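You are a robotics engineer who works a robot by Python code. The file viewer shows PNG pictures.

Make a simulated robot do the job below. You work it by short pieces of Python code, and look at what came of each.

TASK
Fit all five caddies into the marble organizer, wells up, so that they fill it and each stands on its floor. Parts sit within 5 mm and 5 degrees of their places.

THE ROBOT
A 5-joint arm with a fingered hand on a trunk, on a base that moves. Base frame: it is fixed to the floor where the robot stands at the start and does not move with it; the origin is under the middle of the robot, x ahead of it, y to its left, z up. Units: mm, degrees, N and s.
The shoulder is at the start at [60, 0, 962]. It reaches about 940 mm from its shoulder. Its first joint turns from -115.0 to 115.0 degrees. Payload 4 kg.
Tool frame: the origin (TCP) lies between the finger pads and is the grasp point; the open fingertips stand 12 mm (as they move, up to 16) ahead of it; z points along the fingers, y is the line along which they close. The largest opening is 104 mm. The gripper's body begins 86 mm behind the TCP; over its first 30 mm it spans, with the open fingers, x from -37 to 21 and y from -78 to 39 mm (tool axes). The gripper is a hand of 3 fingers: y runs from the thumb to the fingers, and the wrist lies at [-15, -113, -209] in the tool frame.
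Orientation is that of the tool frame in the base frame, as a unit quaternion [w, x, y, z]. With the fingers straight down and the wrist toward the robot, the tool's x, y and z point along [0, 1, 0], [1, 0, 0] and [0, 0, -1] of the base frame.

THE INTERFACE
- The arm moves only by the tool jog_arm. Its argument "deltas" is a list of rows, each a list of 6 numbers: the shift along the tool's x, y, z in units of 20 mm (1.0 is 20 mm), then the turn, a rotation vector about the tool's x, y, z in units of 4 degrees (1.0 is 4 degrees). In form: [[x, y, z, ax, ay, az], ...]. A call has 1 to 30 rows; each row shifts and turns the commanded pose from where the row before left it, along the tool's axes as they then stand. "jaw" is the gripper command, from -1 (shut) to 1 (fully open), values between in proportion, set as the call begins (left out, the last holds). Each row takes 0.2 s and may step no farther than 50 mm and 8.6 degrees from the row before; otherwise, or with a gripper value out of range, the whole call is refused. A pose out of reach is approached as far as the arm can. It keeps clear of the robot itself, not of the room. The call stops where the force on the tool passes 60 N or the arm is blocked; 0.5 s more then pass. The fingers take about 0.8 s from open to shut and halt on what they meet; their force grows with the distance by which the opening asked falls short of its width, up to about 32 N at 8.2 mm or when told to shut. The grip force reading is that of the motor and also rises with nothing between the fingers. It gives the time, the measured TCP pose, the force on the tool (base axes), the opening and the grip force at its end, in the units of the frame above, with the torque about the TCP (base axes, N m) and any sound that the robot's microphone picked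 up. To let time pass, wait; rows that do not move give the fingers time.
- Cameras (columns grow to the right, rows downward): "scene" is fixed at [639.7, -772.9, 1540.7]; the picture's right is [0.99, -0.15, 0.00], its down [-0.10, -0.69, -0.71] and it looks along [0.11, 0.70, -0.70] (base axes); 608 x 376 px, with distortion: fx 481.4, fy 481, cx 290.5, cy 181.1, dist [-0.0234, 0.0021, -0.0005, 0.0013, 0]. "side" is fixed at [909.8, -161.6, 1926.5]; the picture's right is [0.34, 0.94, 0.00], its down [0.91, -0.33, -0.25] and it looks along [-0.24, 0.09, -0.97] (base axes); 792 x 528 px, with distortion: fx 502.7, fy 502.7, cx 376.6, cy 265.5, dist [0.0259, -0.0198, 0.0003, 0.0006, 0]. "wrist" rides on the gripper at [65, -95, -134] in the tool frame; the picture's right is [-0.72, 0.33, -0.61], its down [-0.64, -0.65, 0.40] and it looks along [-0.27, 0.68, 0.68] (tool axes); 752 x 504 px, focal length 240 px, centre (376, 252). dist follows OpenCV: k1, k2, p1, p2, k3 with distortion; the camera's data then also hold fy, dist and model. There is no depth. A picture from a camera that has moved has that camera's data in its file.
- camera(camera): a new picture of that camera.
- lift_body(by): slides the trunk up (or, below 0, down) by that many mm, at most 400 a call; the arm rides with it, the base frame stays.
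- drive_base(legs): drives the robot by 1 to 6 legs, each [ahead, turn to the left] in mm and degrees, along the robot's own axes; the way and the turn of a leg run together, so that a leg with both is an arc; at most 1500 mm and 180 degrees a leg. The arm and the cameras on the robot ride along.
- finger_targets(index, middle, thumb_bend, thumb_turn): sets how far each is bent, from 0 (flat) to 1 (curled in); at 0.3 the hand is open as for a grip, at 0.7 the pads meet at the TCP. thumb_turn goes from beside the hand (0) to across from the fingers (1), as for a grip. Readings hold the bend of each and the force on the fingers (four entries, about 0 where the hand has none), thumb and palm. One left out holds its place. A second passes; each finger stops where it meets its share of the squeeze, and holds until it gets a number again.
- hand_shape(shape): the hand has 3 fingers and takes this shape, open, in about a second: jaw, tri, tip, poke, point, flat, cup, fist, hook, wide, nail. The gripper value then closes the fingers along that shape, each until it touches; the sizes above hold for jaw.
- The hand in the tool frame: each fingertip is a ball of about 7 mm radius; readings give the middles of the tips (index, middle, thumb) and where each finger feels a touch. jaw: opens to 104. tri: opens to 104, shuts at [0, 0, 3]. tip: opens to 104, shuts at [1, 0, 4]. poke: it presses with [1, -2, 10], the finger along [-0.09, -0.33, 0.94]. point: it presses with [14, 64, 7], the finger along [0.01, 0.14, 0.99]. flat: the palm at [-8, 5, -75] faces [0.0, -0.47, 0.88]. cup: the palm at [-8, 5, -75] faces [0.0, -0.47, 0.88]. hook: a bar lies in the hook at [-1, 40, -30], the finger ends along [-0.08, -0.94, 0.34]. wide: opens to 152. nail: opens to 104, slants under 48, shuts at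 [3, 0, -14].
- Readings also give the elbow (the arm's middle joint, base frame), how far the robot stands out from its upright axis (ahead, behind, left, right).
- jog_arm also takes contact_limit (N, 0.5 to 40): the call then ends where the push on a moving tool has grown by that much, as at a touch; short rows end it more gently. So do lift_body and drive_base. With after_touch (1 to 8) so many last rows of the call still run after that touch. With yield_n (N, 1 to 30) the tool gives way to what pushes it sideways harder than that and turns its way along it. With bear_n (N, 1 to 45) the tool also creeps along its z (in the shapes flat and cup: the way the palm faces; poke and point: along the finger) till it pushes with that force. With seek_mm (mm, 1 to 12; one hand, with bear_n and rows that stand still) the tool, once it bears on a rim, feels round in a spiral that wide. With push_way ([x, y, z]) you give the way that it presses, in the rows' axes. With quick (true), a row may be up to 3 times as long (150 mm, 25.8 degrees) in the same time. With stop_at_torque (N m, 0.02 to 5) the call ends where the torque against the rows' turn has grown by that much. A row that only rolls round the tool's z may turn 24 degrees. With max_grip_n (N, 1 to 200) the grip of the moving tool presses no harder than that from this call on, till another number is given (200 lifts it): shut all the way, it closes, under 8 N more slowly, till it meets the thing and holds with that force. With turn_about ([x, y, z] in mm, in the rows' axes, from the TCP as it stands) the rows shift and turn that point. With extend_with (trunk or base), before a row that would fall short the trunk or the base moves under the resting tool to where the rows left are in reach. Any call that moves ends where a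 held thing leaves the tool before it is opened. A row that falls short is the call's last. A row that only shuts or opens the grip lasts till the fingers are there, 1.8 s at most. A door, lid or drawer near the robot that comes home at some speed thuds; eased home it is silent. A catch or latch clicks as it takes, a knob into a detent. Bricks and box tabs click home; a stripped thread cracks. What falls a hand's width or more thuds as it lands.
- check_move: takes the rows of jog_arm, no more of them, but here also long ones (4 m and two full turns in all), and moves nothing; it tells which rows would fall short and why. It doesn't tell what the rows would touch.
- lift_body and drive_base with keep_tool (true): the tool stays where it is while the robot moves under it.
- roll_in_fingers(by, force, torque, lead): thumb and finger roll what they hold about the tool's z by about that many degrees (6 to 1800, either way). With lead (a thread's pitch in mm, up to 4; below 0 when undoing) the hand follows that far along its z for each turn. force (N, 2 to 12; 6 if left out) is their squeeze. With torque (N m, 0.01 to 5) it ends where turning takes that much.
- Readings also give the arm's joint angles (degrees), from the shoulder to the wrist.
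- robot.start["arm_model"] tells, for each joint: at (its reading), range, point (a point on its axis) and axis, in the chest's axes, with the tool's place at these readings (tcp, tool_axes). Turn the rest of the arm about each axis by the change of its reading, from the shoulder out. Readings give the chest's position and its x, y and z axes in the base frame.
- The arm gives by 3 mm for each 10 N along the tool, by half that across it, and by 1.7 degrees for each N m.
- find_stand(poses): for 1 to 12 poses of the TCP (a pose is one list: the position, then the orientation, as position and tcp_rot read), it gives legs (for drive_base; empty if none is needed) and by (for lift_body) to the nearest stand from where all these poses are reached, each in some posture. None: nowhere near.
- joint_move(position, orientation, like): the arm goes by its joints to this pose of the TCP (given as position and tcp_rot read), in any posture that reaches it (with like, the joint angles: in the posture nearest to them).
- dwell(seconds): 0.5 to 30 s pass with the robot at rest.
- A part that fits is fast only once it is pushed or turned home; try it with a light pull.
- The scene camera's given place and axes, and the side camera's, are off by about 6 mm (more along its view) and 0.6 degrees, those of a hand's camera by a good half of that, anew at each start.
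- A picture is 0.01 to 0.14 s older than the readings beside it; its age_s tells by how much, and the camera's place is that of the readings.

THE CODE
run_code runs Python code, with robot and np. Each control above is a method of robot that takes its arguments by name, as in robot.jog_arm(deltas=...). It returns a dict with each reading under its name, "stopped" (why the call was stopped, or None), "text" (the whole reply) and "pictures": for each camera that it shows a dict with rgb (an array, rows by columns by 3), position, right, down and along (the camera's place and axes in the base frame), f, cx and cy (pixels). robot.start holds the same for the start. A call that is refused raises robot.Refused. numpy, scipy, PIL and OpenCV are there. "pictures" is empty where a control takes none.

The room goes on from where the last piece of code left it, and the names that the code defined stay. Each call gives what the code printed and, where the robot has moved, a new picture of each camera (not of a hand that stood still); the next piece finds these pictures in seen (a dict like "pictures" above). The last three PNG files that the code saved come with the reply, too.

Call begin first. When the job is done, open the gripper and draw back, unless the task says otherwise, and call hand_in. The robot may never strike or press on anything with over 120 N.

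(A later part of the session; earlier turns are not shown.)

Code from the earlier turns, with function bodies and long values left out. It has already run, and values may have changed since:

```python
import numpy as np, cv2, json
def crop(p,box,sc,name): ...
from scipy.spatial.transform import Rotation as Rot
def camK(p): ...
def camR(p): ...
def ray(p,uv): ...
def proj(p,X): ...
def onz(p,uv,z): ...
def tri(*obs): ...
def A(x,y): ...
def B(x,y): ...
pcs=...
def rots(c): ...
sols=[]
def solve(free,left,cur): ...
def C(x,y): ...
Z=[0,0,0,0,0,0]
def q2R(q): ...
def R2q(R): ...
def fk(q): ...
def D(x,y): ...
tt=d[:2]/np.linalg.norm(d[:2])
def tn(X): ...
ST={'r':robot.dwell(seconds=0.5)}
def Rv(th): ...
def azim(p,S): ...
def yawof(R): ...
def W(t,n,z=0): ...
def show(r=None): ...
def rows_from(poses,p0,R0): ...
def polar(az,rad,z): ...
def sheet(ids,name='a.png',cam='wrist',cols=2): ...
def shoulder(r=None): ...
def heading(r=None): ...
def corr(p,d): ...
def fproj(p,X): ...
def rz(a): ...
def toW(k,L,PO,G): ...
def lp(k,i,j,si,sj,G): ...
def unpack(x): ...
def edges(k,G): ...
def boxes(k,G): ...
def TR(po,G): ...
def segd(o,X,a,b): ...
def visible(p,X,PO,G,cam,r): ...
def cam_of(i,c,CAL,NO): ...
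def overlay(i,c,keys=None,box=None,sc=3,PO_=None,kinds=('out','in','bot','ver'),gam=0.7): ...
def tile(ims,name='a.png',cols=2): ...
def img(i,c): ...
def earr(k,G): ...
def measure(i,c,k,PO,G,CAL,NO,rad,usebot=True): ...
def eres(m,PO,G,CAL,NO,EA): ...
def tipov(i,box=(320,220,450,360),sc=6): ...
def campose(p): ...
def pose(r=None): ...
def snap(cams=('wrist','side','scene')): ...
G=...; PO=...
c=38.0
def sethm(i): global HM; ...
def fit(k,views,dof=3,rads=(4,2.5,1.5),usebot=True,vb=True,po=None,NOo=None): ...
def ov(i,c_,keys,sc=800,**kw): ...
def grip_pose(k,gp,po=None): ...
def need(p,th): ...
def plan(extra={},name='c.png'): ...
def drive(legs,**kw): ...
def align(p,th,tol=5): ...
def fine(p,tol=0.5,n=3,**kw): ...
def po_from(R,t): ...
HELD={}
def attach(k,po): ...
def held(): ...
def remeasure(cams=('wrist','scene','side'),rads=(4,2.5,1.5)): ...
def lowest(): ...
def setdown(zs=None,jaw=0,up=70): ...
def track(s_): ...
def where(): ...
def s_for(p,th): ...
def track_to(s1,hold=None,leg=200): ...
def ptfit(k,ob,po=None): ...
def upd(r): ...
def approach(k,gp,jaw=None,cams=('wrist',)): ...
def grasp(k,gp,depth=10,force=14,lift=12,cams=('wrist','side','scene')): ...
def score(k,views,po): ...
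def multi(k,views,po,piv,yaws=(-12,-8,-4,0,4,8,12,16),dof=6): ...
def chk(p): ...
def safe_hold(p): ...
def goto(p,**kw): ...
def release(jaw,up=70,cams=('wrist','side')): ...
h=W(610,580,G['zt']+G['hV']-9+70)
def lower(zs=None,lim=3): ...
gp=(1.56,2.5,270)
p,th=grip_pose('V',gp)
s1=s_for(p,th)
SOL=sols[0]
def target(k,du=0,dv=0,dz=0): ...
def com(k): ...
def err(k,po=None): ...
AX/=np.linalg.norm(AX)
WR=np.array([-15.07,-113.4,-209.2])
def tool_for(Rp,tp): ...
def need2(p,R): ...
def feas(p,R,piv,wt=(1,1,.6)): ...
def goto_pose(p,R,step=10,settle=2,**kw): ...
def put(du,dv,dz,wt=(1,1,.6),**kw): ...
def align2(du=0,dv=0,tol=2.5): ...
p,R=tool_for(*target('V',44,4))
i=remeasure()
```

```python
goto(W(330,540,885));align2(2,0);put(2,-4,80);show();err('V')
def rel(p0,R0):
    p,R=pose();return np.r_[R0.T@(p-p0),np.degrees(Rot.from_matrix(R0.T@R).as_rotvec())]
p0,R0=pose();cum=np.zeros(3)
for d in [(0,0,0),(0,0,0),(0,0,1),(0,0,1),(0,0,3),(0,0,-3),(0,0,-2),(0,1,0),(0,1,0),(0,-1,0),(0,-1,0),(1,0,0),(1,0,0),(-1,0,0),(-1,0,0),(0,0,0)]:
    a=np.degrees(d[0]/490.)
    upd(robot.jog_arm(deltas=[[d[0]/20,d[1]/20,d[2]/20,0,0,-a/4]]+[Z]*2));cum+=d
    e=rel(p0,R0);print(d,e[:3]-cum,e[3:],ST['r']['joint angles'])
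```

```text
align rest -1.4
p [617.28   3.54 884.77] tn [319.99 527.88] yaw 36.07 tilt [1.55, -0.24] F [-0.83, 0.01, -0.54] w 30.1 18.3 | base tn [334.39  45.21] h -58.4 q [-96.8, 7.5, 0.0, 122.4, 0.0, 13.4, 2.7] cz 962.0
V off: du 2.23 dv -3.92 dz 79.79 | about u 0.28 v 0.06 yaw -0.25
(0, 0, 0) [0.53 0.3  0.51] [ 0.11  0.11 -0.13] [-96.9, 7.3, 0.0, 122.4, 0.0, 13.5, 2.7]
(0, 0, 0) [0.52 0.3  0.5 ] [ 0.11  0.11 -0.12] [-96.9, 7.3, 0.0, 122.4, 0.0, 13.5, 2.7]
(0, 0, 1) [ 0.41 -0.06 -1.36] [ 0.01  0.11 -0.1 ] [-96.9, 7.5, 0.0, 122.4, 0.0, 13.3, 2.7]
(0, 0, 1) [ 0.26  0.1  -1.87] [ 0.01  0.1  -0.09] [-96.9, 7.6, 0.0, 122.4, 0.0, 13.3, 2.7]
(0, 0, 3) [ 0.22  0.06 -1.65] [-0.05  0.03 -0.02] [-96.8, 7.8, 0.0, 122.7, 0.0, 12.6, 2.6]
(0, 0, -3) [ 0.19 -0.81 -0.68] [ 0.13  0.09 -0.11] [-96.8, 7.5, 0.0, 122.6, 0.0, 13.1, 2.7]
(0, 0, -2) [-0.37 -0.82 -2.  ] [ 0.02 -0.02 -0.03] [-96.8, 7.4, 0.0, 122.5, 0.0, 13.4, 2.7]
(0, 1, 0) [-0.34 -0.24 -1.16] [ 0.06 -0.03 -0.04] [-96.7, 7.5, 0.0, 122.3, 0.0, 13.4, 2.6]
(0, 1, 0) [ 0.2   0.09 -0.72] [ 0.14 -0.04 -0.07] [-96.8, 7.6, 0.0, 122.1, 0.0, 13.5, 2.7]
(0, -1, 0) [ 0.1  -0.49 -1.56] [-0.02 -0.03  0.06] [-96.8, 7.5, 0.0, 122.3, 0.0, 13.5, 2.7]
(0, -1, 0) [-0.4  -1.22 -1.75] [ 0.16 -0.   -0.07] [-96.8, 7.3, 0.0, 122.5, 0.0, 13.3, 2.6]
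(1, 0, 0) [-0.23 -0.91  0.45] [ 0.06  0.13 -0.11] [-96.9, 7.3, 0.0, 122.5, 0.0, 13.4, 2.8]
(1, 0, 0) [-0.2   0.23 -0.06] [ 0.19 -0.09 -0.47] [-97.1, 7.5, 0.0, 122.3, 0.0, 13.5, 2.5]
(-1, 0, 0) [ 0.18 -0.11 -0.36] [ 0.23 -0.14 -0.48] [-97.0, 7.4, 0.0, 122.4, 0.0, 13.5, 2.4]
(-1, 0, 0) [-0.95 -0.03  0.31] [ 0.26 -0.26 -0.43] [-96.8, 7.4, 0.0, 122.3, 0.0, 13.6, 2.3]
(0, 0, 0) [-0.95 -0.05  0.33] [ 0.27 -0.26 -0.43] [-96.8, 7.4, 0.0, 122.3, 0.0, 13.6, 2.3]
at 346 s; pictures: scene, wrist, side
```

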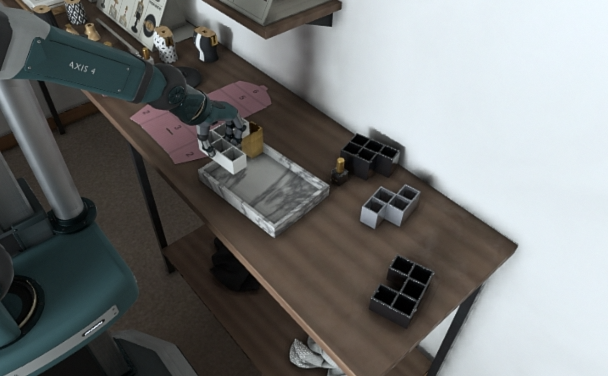

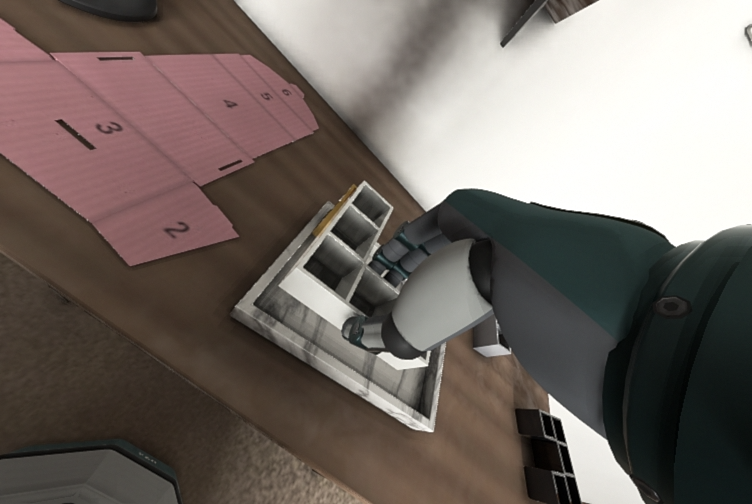

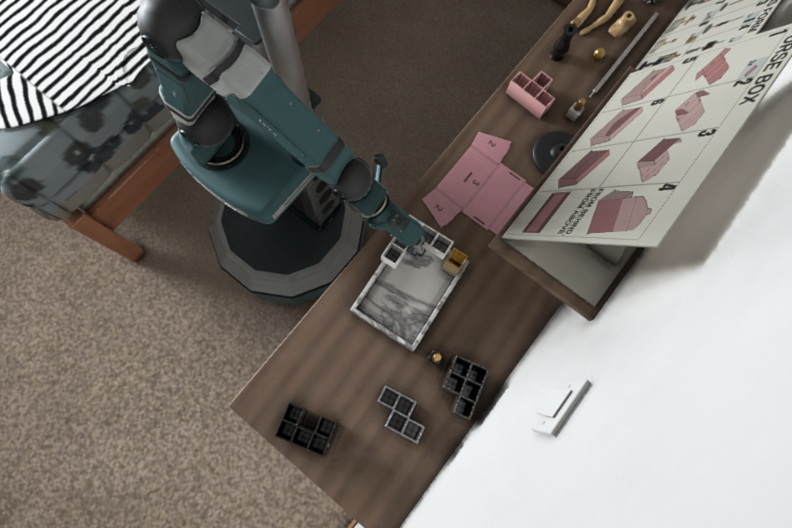

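```python
def look(cams=('wrist','side','scene'),others=(),rads=(3,2,1.5)):
    i=snap();k=HELD.get('k')
    if k:
        PO[k]=held();PO[k]=fit(k,[(i,c_) for c_ in cams],dof=6,rads=rads,vb=False);attach(k,PO[k]);err(k)
    o=fit('O',[(i,'wrist')],vb=False,rads=(2,1.5));o2=fit('O',[(i,'side')],vb=False,rads=(2,1.5));print('  organizer seen: wrist',np.array(o)-PO['O'][:3],'side',np.array(o2)-PO['O'][:3])
    for k2 in others: PO[k2]=fitin(k2,[(i,c_) for c_ in cams])
    return i
def fitin(k,views,rads=(2.5,1.5)):
    q=fit(k,views,dof=6,rads=rads,vb=False,usebot=False);err(k,q);return q
r=put(3,-4,60,step=5,contact_limit=2.5)
if not r['stopped']: r=put(3,-3,22,step=5,contact_limit=2.5)
show();i=look();tile([ov(i,'wrist','VO',sc=900),ov(i,'scene','VO',sc=900)])
```

```text
p [619.01   4.2  826.93] tn [320.33 529.7 ] yaw 36.08 tilt [1.61, -0.65] F [-0.29, 0.16, -1.4] w 29.4 17.9 | base tn [334.34  45.12] h -58.4 q [-96.9, 14.4, 0.0, 124.7, 0.0, 4.4, 2.7] cz 962.0
V off: du 3.00 dv -2.87 dz 22.55 | about u -1.01 v 0.42 yaw -0.22
  organizer seen: wrist [-0.89 -1.57 -0.16] side [ 0.18  0.76 -0.14]
at 350 s; pictures: scene, wrist, side, a.png
```

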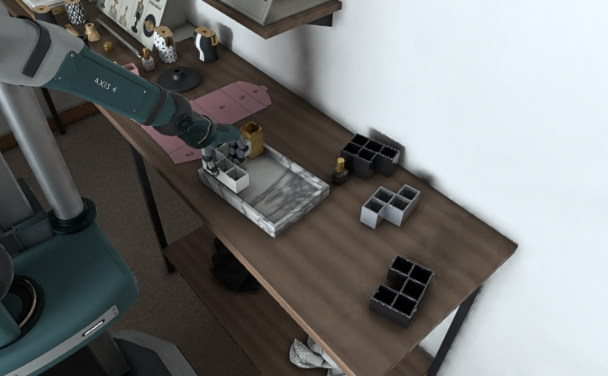

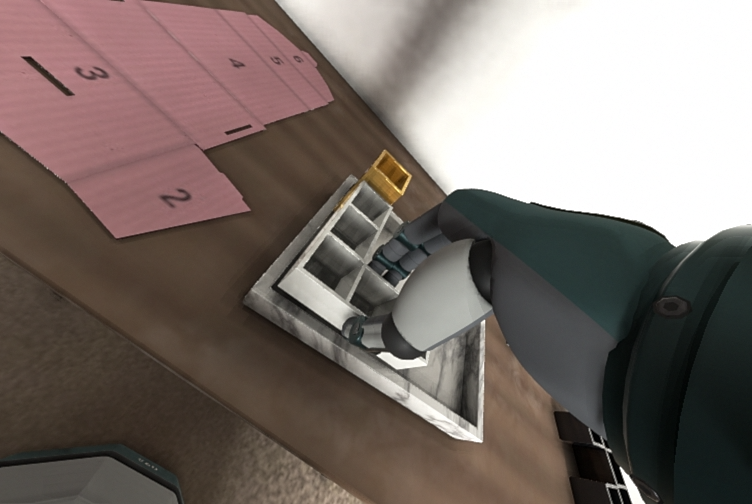

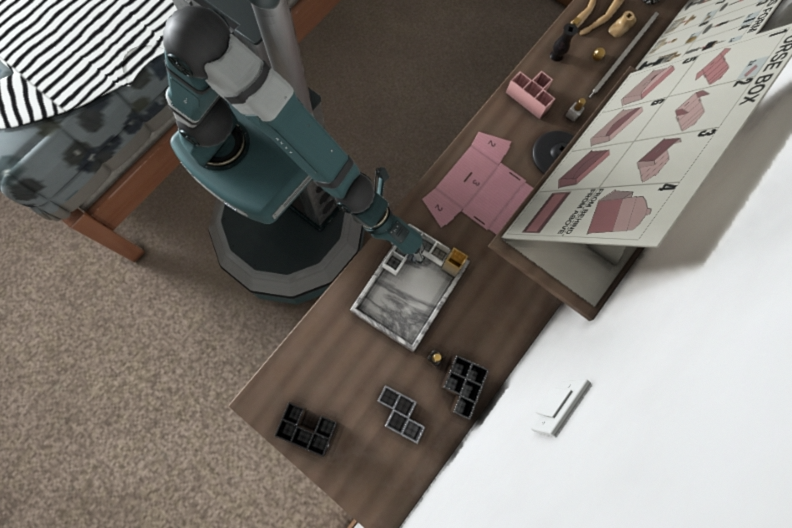

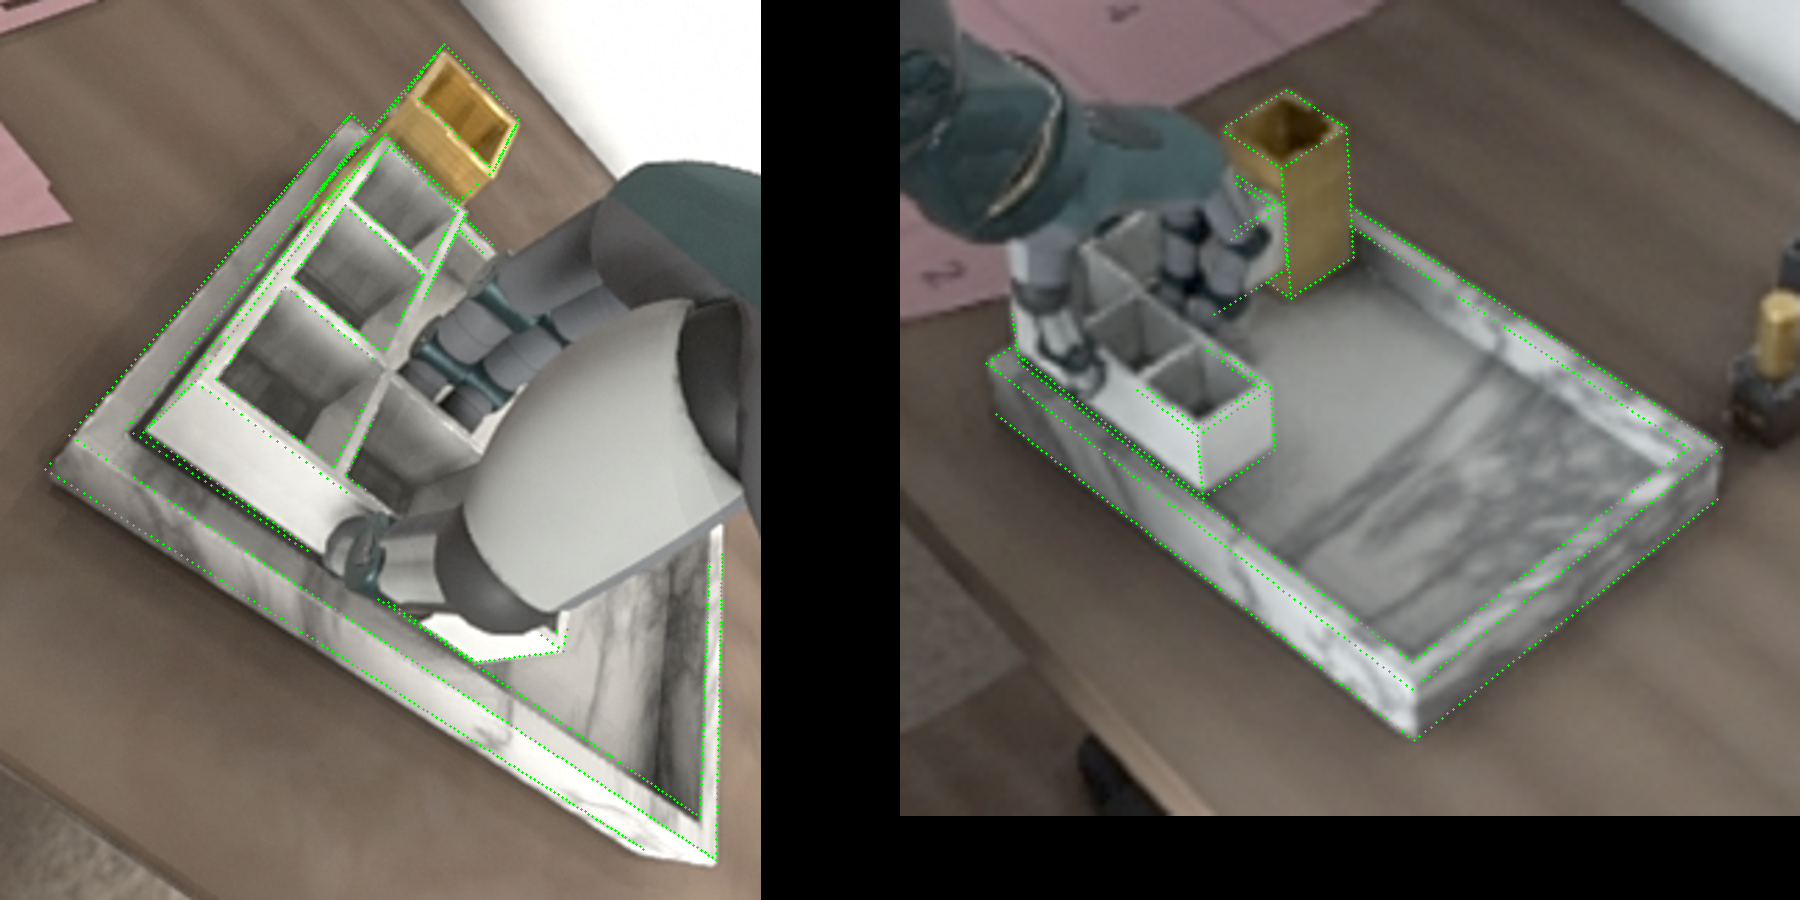

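```python
r=put(3,-0.5,21,step=2,contact_limit=2.5);show();err('V')
r=put(3,-0.5,5,step=1.5,contact_limit=2.5);show();i=look();tile([ov(i,'wrist','VO',sc=900),ov(i,'scene','VO',sc=900)])
```

```text
p [620.01   6.2  825.78] tn [319.14 531.6 ] yaw 36.48 tilt [1.52, 0.41] F [-0.04, 0.3, -1.27] w 29.4 17.7 | base tn [334.34  45.12] h -58.4 q [-97.0, 14.7, 0.0, 125.1, 0.0, 2.8, 2.5] cz 962.0
V off: du 1.91 dv -0.40 dz 21.78 | about u 0.05 v 0.32 yaw 0.18
p [620.47   6.94 809.54] tn [318.75 532.38] yaw 36.40 tilt [1.52, 0.33] F [-0.22, 0.18, -1.33] w 30.3 18.1 | base tn [334.34  45.12] h -58.4 q [-96.9, 16.7, 0.0, 125.6, 0.0, 0.3, 2.5] cz 962.0
V off: du 2.00 dv 0.45 dz 5.38 | about u 0.48 v -1.05 yaw -0.62
  organizer seen: wrist [-1.08 -0.11 -0.04] side [ 0.24  0.42 -0.08]
at 354 s; pictures: scene, wrist, side, a.png
```

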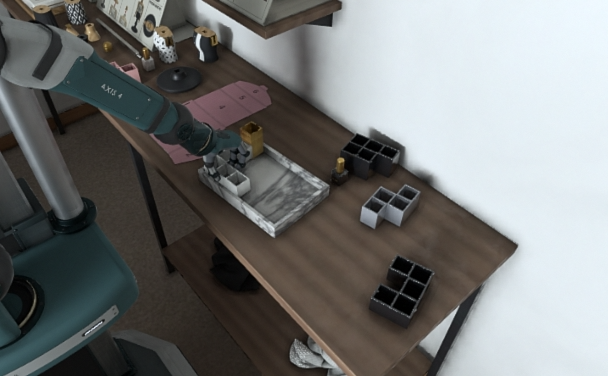

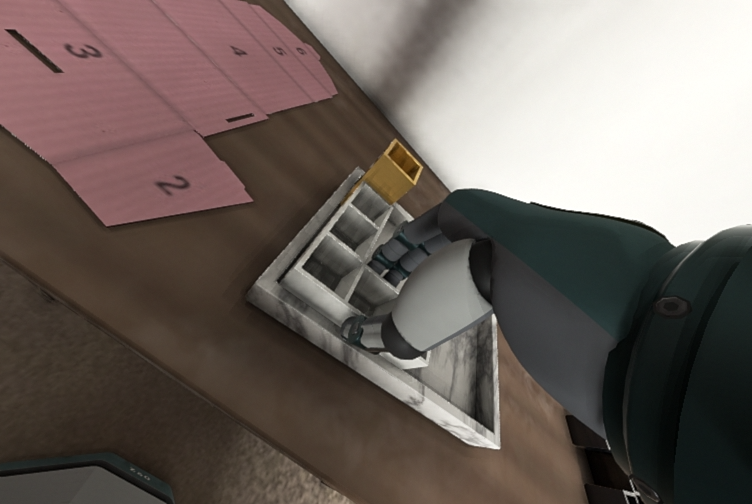

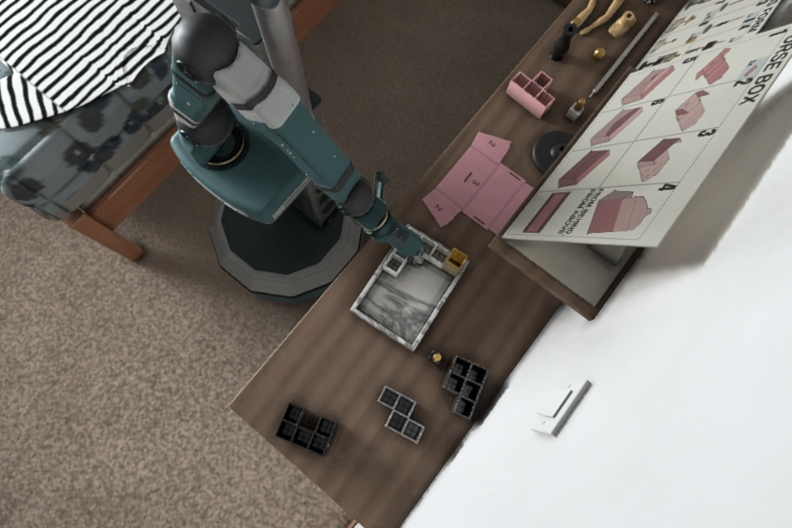

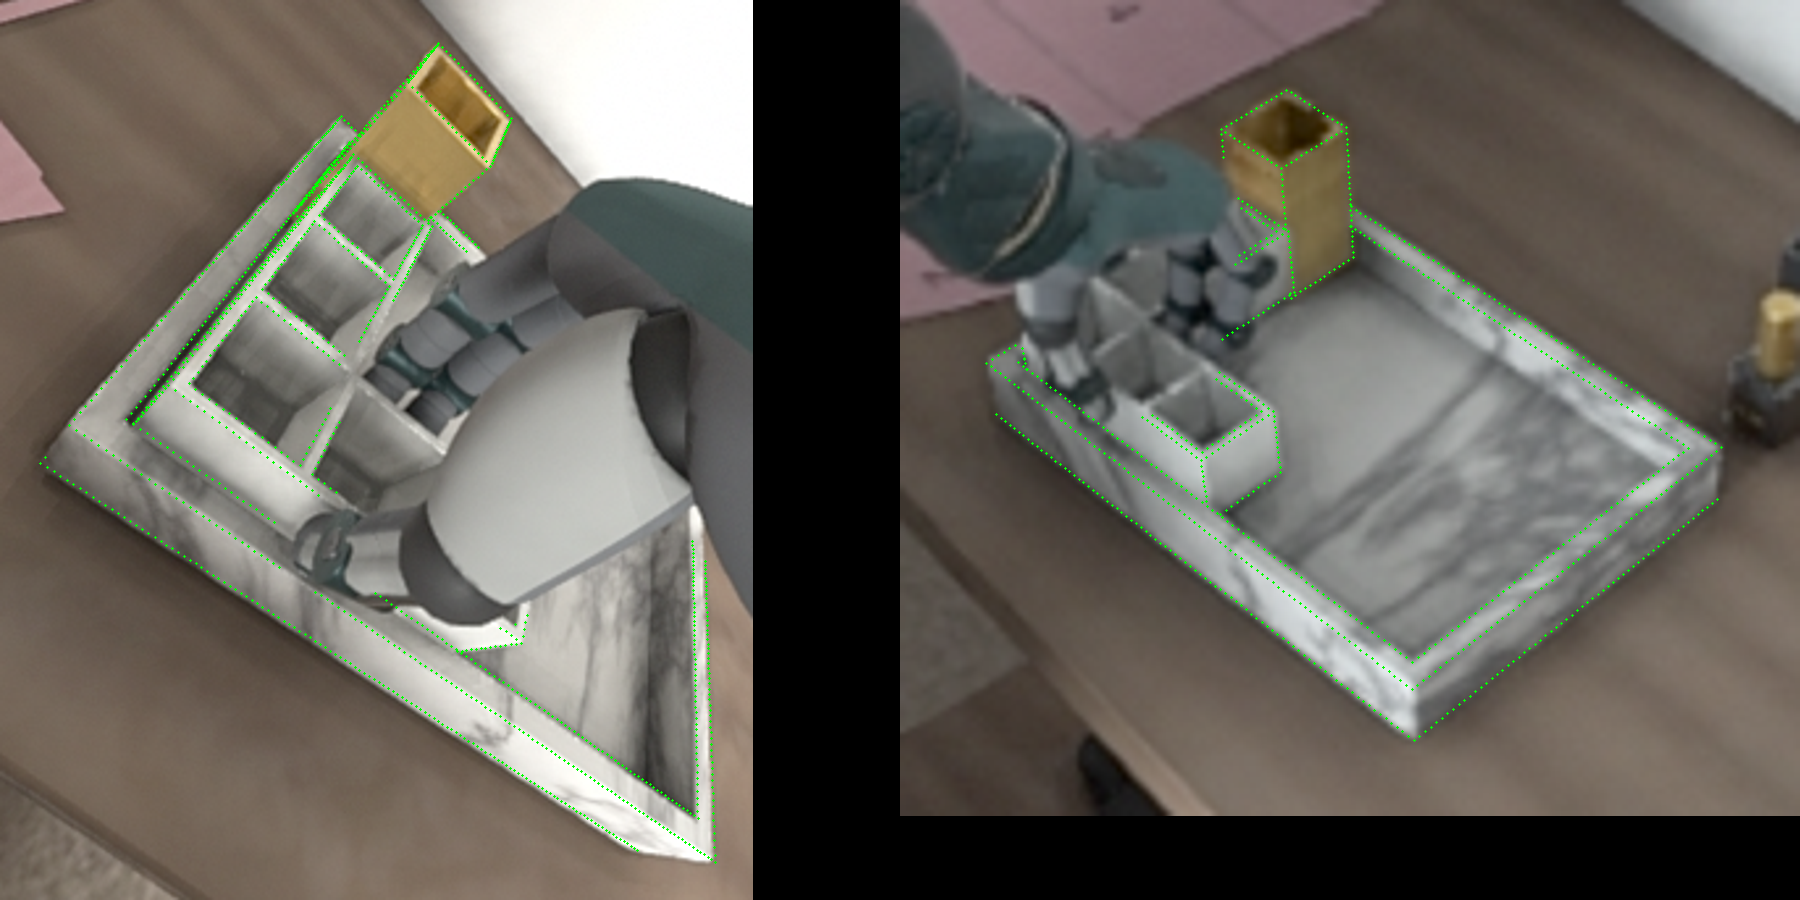

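```python
def nudge(du,dv,dz,lim=3,step=1.0,**kw):
    p,R=pose();q=p+rz(PO['O'][2])@[du,dv,dz];q,R2=feas(q,R,q,(.3,.3,1));r=goto_pose(q,R2,step=step,contact_limit=lim,**kw)
    print('  moved',rz(PO['O'][2]).T@(pose()[0]-p),'F(u,v,z)',rz(PO['O'][2]).T@r.get('mean force',r['contact_force']),r['finger forces'])
    if HELD: PO[HELD['k']]=held()
    return r
nudge(0,0,-9);err('V')
nudge(-5,0,0);nudge(0,-3,0);nudge(0,0,-2);i=look()
```

```text
STOPPED: stopped in row 8: the force on the tool changed by as much as was asked; the commanded pose now lies on the ro
  moved [-0.15  0.13 -6.01] F(u,v,z) [ 0.84 -0.38  0.5 ] [12.2, 6.4, 0.0, 0.0, 20.0, 0.0]
V off: du 1.87 dv 0.58 dz -0.64 | about u 0.49 v -1.12 yaw -0.56
STOPPED: stopped in row 7: the force on the tool changed by as much as was asked; the commanded pose now lies on the ro
  moved [-2.59 -1.56  0.71] F(u,v,z) [ 3.32 -0.75 -0.45] [12.1, 5.3, 0.1, 0.0, 18.3, 0.0]
STOPPED: stopped in row 4: the force on the tool changed by as much as was asked; the commanded pose now lies on the ro
  moved [-1.12 -0.42 -0.64] F(u,v,z) [ 0.82  0.26 -1.8 ] [12.0, 6.0, 0.0, 0.1, 17.5, 0.0]
STOPPED: stopped in row 4: the force on the tool changed by as much as was asked; the commanded pose now lies on the ro
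  moved [1.77 0.85 0.22] F(u,v,z) [0.44 0.38 1.69] [12.5, 5.9, 0.0, 0.0, 19.3, 0.0]
V off: du -1.24 dv -0.84 dz -0.29 | about u -0.13 v 0.09 yaw 0.20
  organizer seen: wrist [-0.25  0.36  0.01] side [ 0.25  0.36 -0.08]
at 361 s; pictures: scene, wrist, side
```

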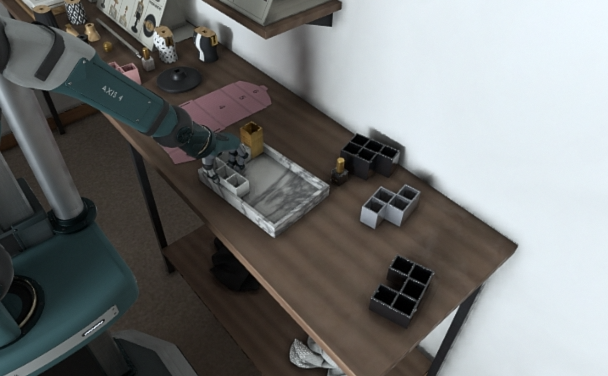

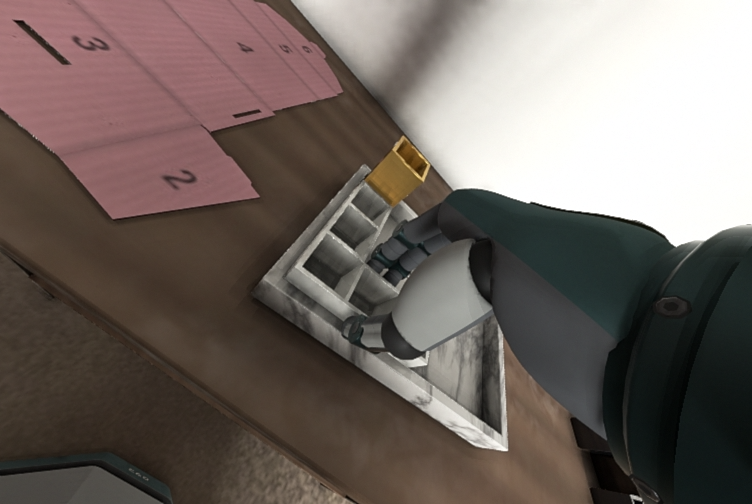

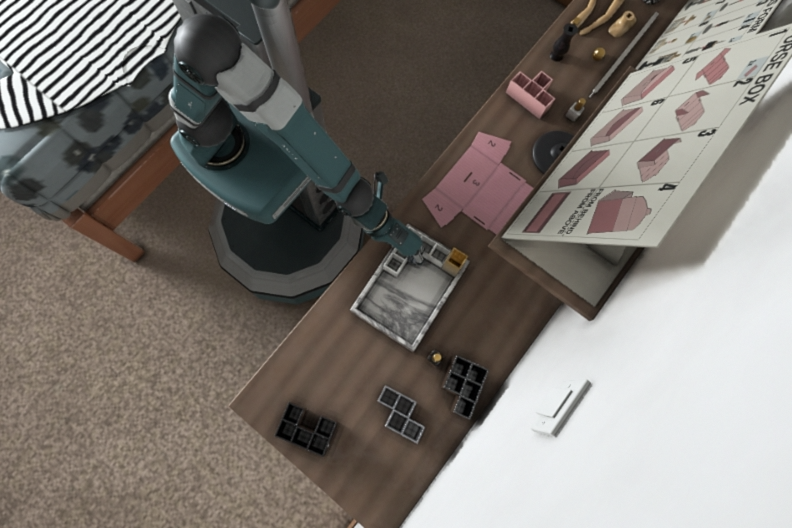

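```python
def release_in(jaw=0,up=90):
    k=HELD['k'];PO[k]=held()
    upd(robot.jog_arm(deltas=[Z]*5,jaw=jaw));print('open',ST['r']['grip_width'],ST['r']['finger forces'])
    p,R=pose();r=goto_pose(p+[0,0,22],R,step=4,contact_limit=4)
    if r['stopped']: show();return snap()
    HELD.clear();goto(pose()[0]+[0,0,up-22]);i=snap();PO[k]=fitin(k,[(i,'wrist'),(i,'side'),(i,'scene')]);return i
i=release_in();im1=ov(i,'wrist','VO',sc=900)
gp=(1.45,2.5-0.7/38,90);p,th=grip_pose('U',gp);s1=s_for(p,th);print(tn(p))
goto(W(450,540,900))
if track_to(s1,hold=W(700,580,900),leg=220):
    j=snap();PO['V']=fitin('V',[(j,'side')]);fit('U',[(j,'side'),(j,'wrist')]);show();print(where(),need(p,th))
tile([im1,ov(j,'side','VO',sc=900)])
```

```text
open 51.1 [0.0, 0.1, 0.1, 0.0, 0.1, 0.0]
V off: du -0.75 dv -1.51 dz -0.93 | about u -0.16 v 0.15 yaw 0.12
track s 100 radius 613 q1 -94 err 0.1
[766.39 651.28]
at [96.1 -1.2  0.6]
V off: du -1.60 dv -0.93 dz 0.12 | about u -0.15 v 1.35 yaw -0.04
U [ 851.23 -346.81  -41.51] n [52, 115] med|r| 0.09
p [ 872.21 -299.78  900.69] tn [711.86 586.41] yaw 54.81 tilt [0.12, -0.19] F [0.3, 0.09, -0.01] w 51.1 0.1 | base tn [897.08  54.79] h -45.7 q [-100.6, 18.5, 0.0, 104.5, 0.0, 20.2, 0.2] cz 961.9
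(np.float64(96.13529765993835), np.float64(-1.2432728892899263), np.float64(0.5965413354940008)) (np.float64(4.836852967438993), np.float64(613.6377324546926))
at 383 s; pictures: scene, wrist, side, a.png
```

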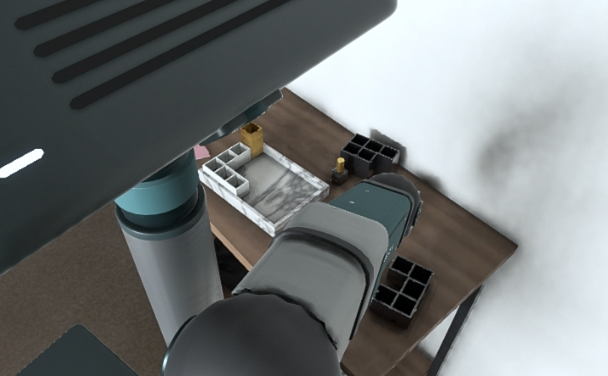

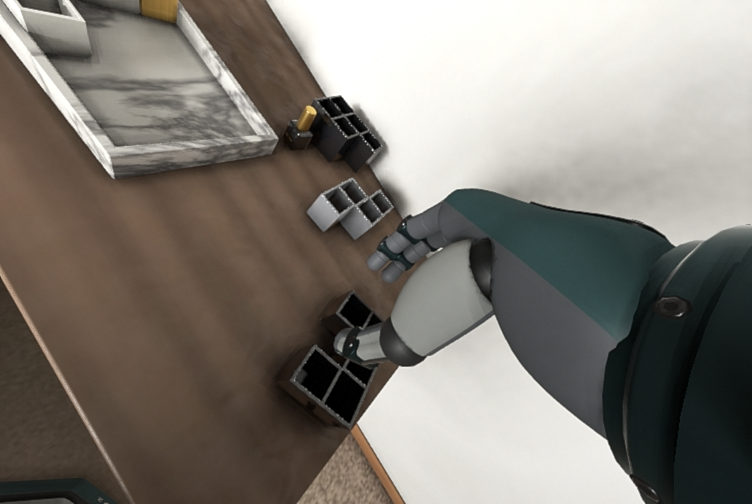

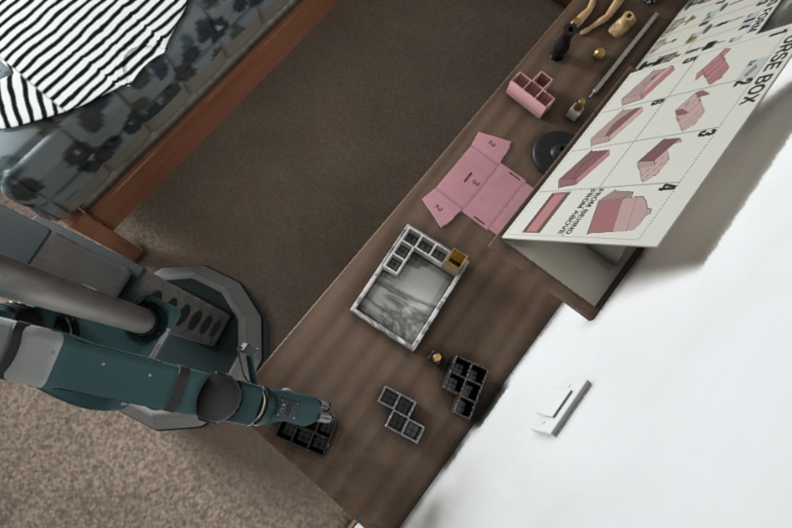

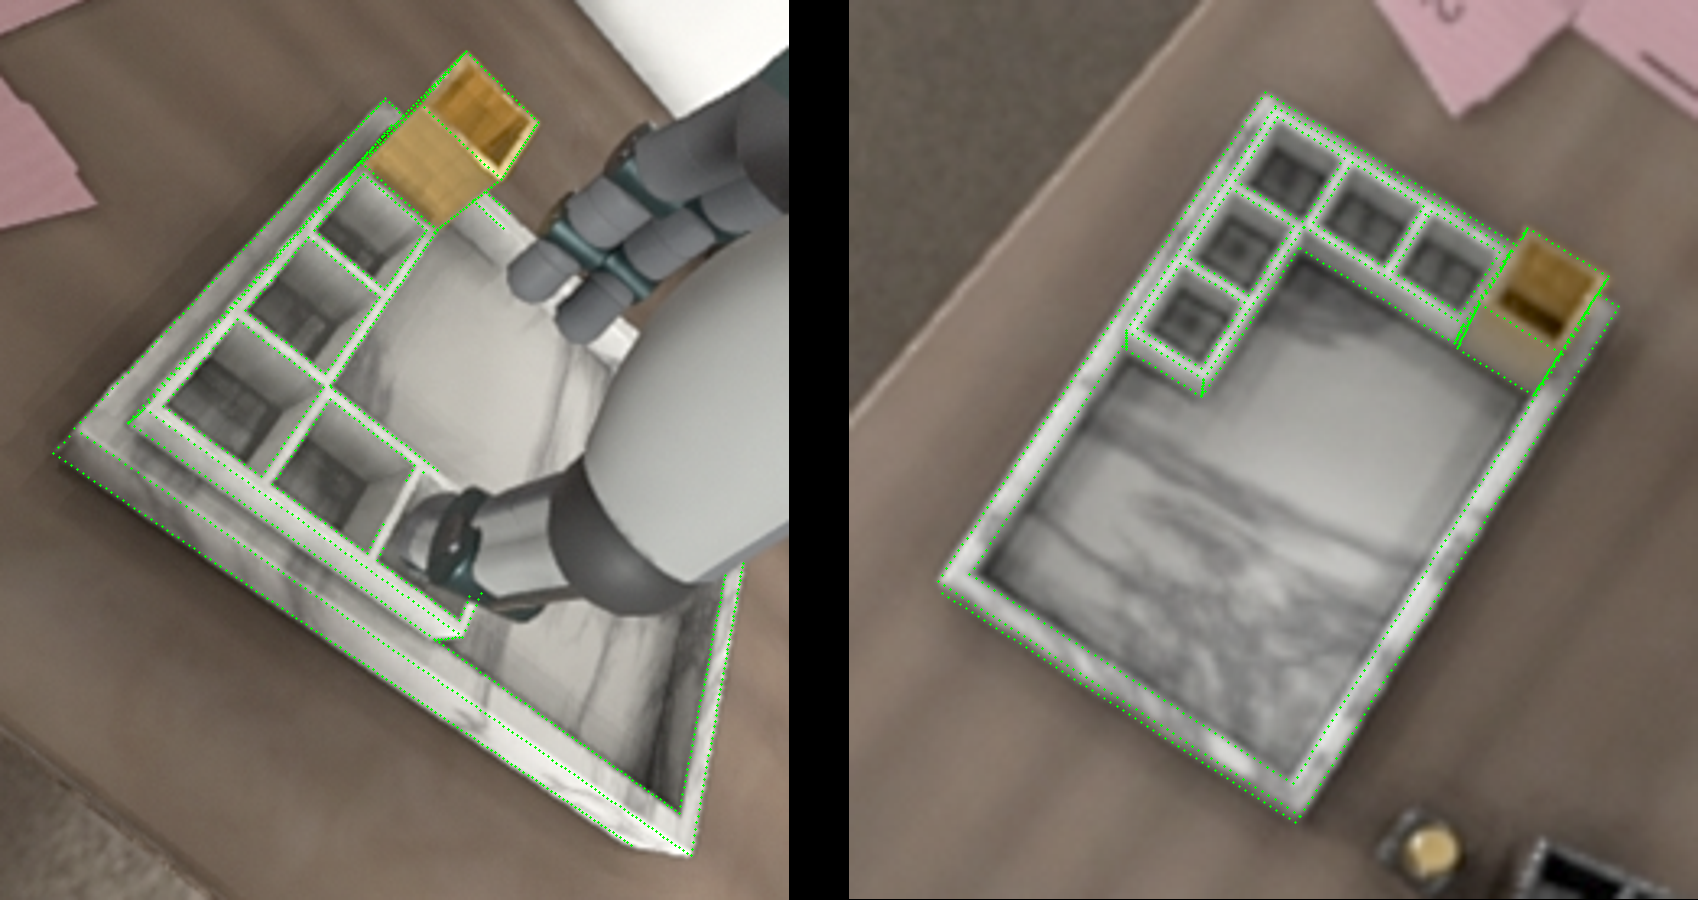

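```python
PO['V']=po_from(*target('V',-1.2,-1.2,0))
i=approach('U',gp,cams=('wrist',));tile([ov(i,'wrist','U'),ov(i,'side','U')])
```

```text
align rest [  4.8 613.6]
U [ 851.55 -347.56  -41.72] n [153] med|r| 0.12
p [ 955.6  -312.75  824.81] tn [766.54 650.68] yaw 47.65 tilt [0.14, 0.19] F [-0.39, 0.12, -0.17] w 51.1 0.1 | base tn [897.08  54.79] h -45.7 q [-93.5, 30.3, 0.0, 100.3, 0.0, 12.2, 0.2] cz 961.9
yaw wanted 48.28324435944191 stands out [286.0, 286.0, 677.0, 326.0]
U [ 850.86 -347.81  -41.69] n [87] med|r| 0.15
at 388 s; pictures: scene, wrist, side, a.png
```

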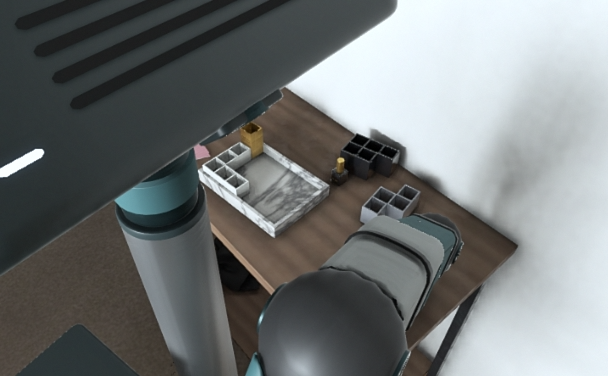

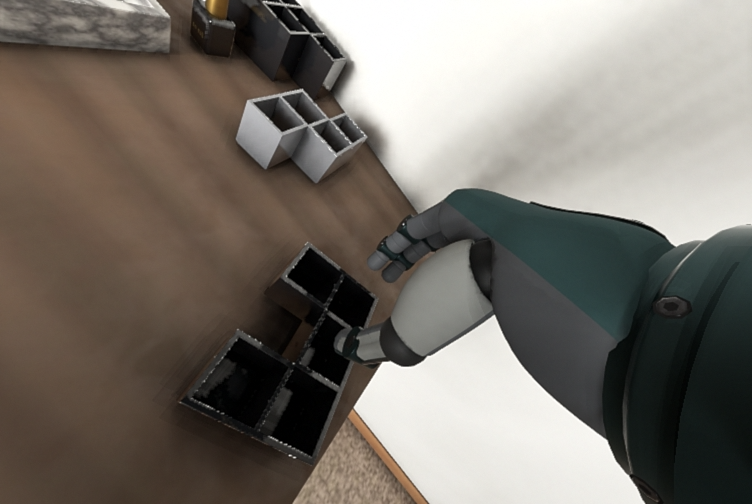

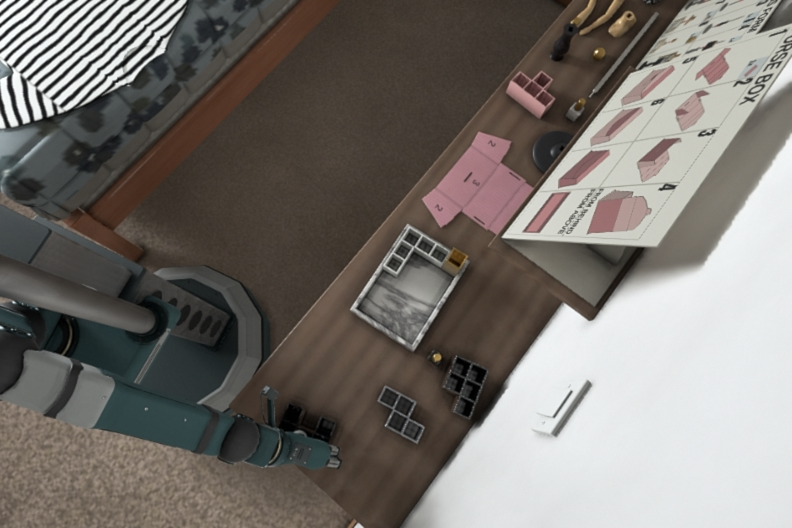

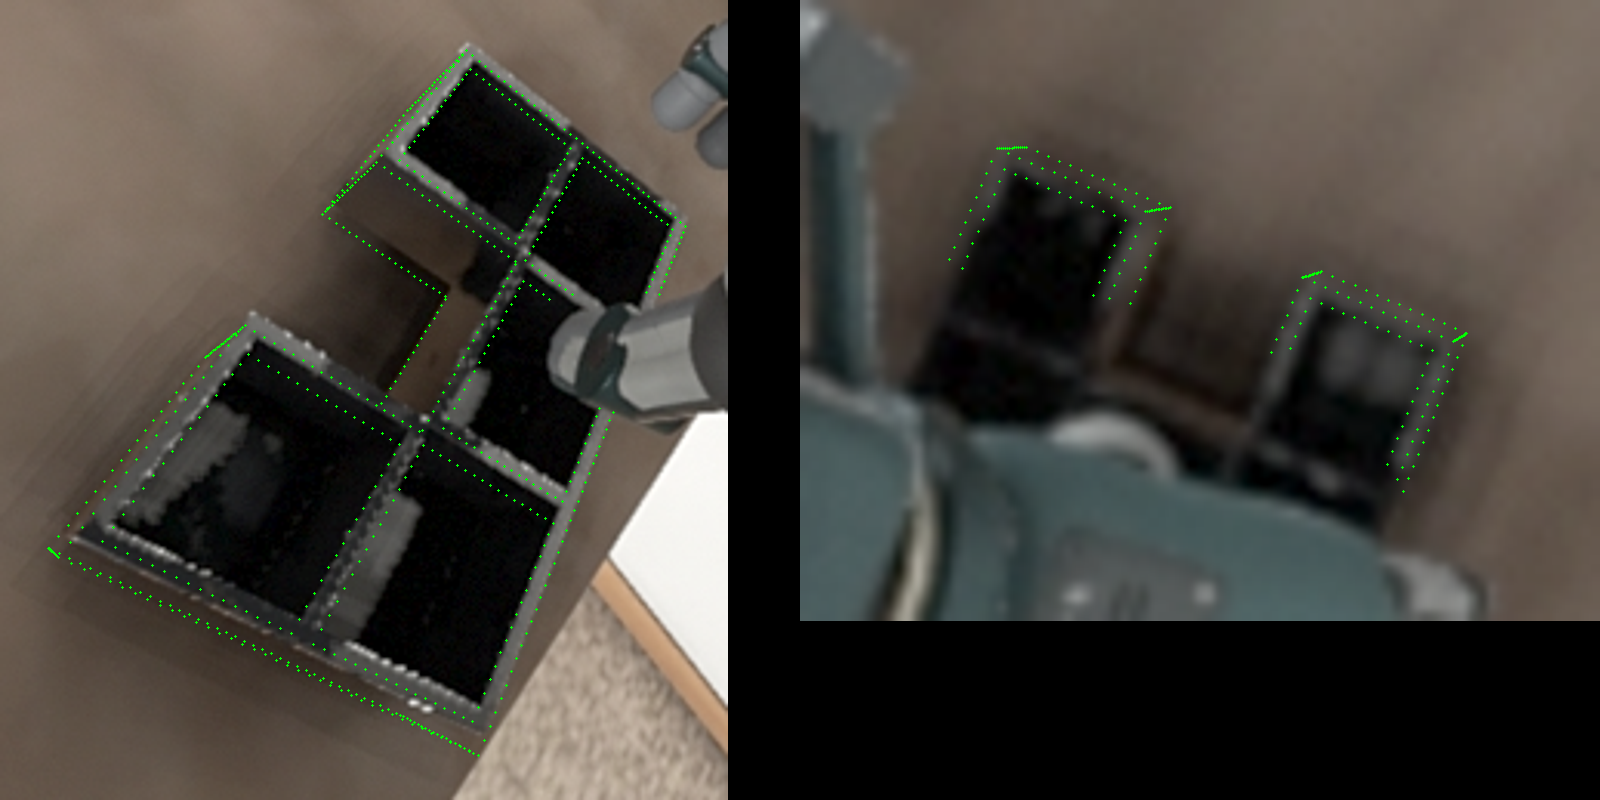

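```python
h0=G['hU']
for hh in [36,37,38,39,40,41]:
    G['hU']=hh;vs=[(i,'wrist'),(i-1,'wrist'),(i-2,'wrist'),(10,'wrist'),(1,'side'),(1,'scene')]
    q=fit('U',vs,vb=False,po=[852.2,-346.3,-41.6]);print(hh,np.round(q,2),[round(score('U',[v],q)) for v in vs])
G['hU']=h0
```

```text
36 [ 853.31 -346.2   -41.65] [31, 32, 38, 45, 25, 36]
37 [ 853.01 -346.45  -41.52] [27, 29, 41, 54, 27, 43]
38 [ 852.62 -346.51  -41.53] [21, 26, 44, 58, 29, 51]
39 [ 852.21 -346.53  -41.61] [22, 26, 46, 58, 31, 56]
40 [ 851.71 -346.82  -41.58] [24, 34, 50, 47, 30, 58]
41 [ 851.28 -346.98  -41.57] [25, 38, 47, 39, 28, 57]
at 388 s; pictures: none, as the robot has not moved
```

```python
G['hU']=39.;PO['U']=[852.2,-346.5,-41.6]
i=grasp('U',gp,depth=9,force=18,cams=('wrist','side'))
assert HELD and ST['r']['grip_width']>28
h=W(690,600,G['zt']+G['hU']-9+70);goto(pose()[0]*[1,1,0]+[0,0,h[2]],step=15)
s1=s_for(W(680,610),1.5)
track_to(s1,hold=h,leg=160);show();i=remeasure(('wrist','side','scene'));tile([ov(i,'wrist','U'),ov(i,'scene','U')])
```

```text
p [ 955.32 -313.8   790.99] tn [767.3  649.89] yaw 48.13 tilt [-0.14, 0.17] F [0.08, -0.02, 0.29] w 32.2 17.7 | base tn [897.08  54.79] h -45.7 q [-93.6, 33.7, 0.0, 101.0, 0.0, 8.2, -0.2] cz 961.9
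[[6.1, 22.3, 3.7], [-10.2, 22.9, 4.6], [-0.1, -25.9, 3.3]] [11.7, 6.0, 0.0, 0.1, 17.9, 0.0] [[6.1, 18.0, 3.7], [-11.3, 17.6, 4.4], [0.4, -21.4, 2.9]]
p [ 955.06 -314.84  802.04] tn [768.04 649.13] yaw 48.04 tilt [-0.18, 0.06] F [0.08, -0.02, -1.06] w 32.1 17.7 | base tn [897.08  54.79] h -45.7 q [-93.5, 32.4, 0.0, 101.0, 0.0, 9.4, -0.2] cz 961.9
[11.5, 6.0, 0.1, 0.0, 17.8, 0.0] [[6.9, 18.3, 4.1], [-11.3, 17.7, 3.7], [0.5, -20.3, 3.5]]
U [ 855.1  -349.6   -41.27    4.7     0.35   -3.76] n [85, 20] med|r| 0.20
  change vs predicted [ 3.24 -2.17  0.42 -6.5   0.46 -3.72]
track s -490 radius 644 q1 -60 err 0.0
at [-488.7    0.6    0.1]
p [ 871.42 -277.32  862.15] tn [692.31 597.49] yaw 0.29 tilt [-0.28, -0.0] F [-0.07, 0.08, -1.42] w 31.1 17.6 | base tn [310.85  42.42] h -58.4 q [-58.4, 31.2, 0.0, 91.7, 0.0, 20.1, -0.3] cz 961.4
U [ 778.11 -225.53  -89.     65.99    0.55   -3.57] n [100, 20, 31] med|r| 0.24
  change vs predicted [-0.34  1.24  0.02  1.17  0.27  0.28]
at 414 s; pictures: scene, wrist, side, a.png
```

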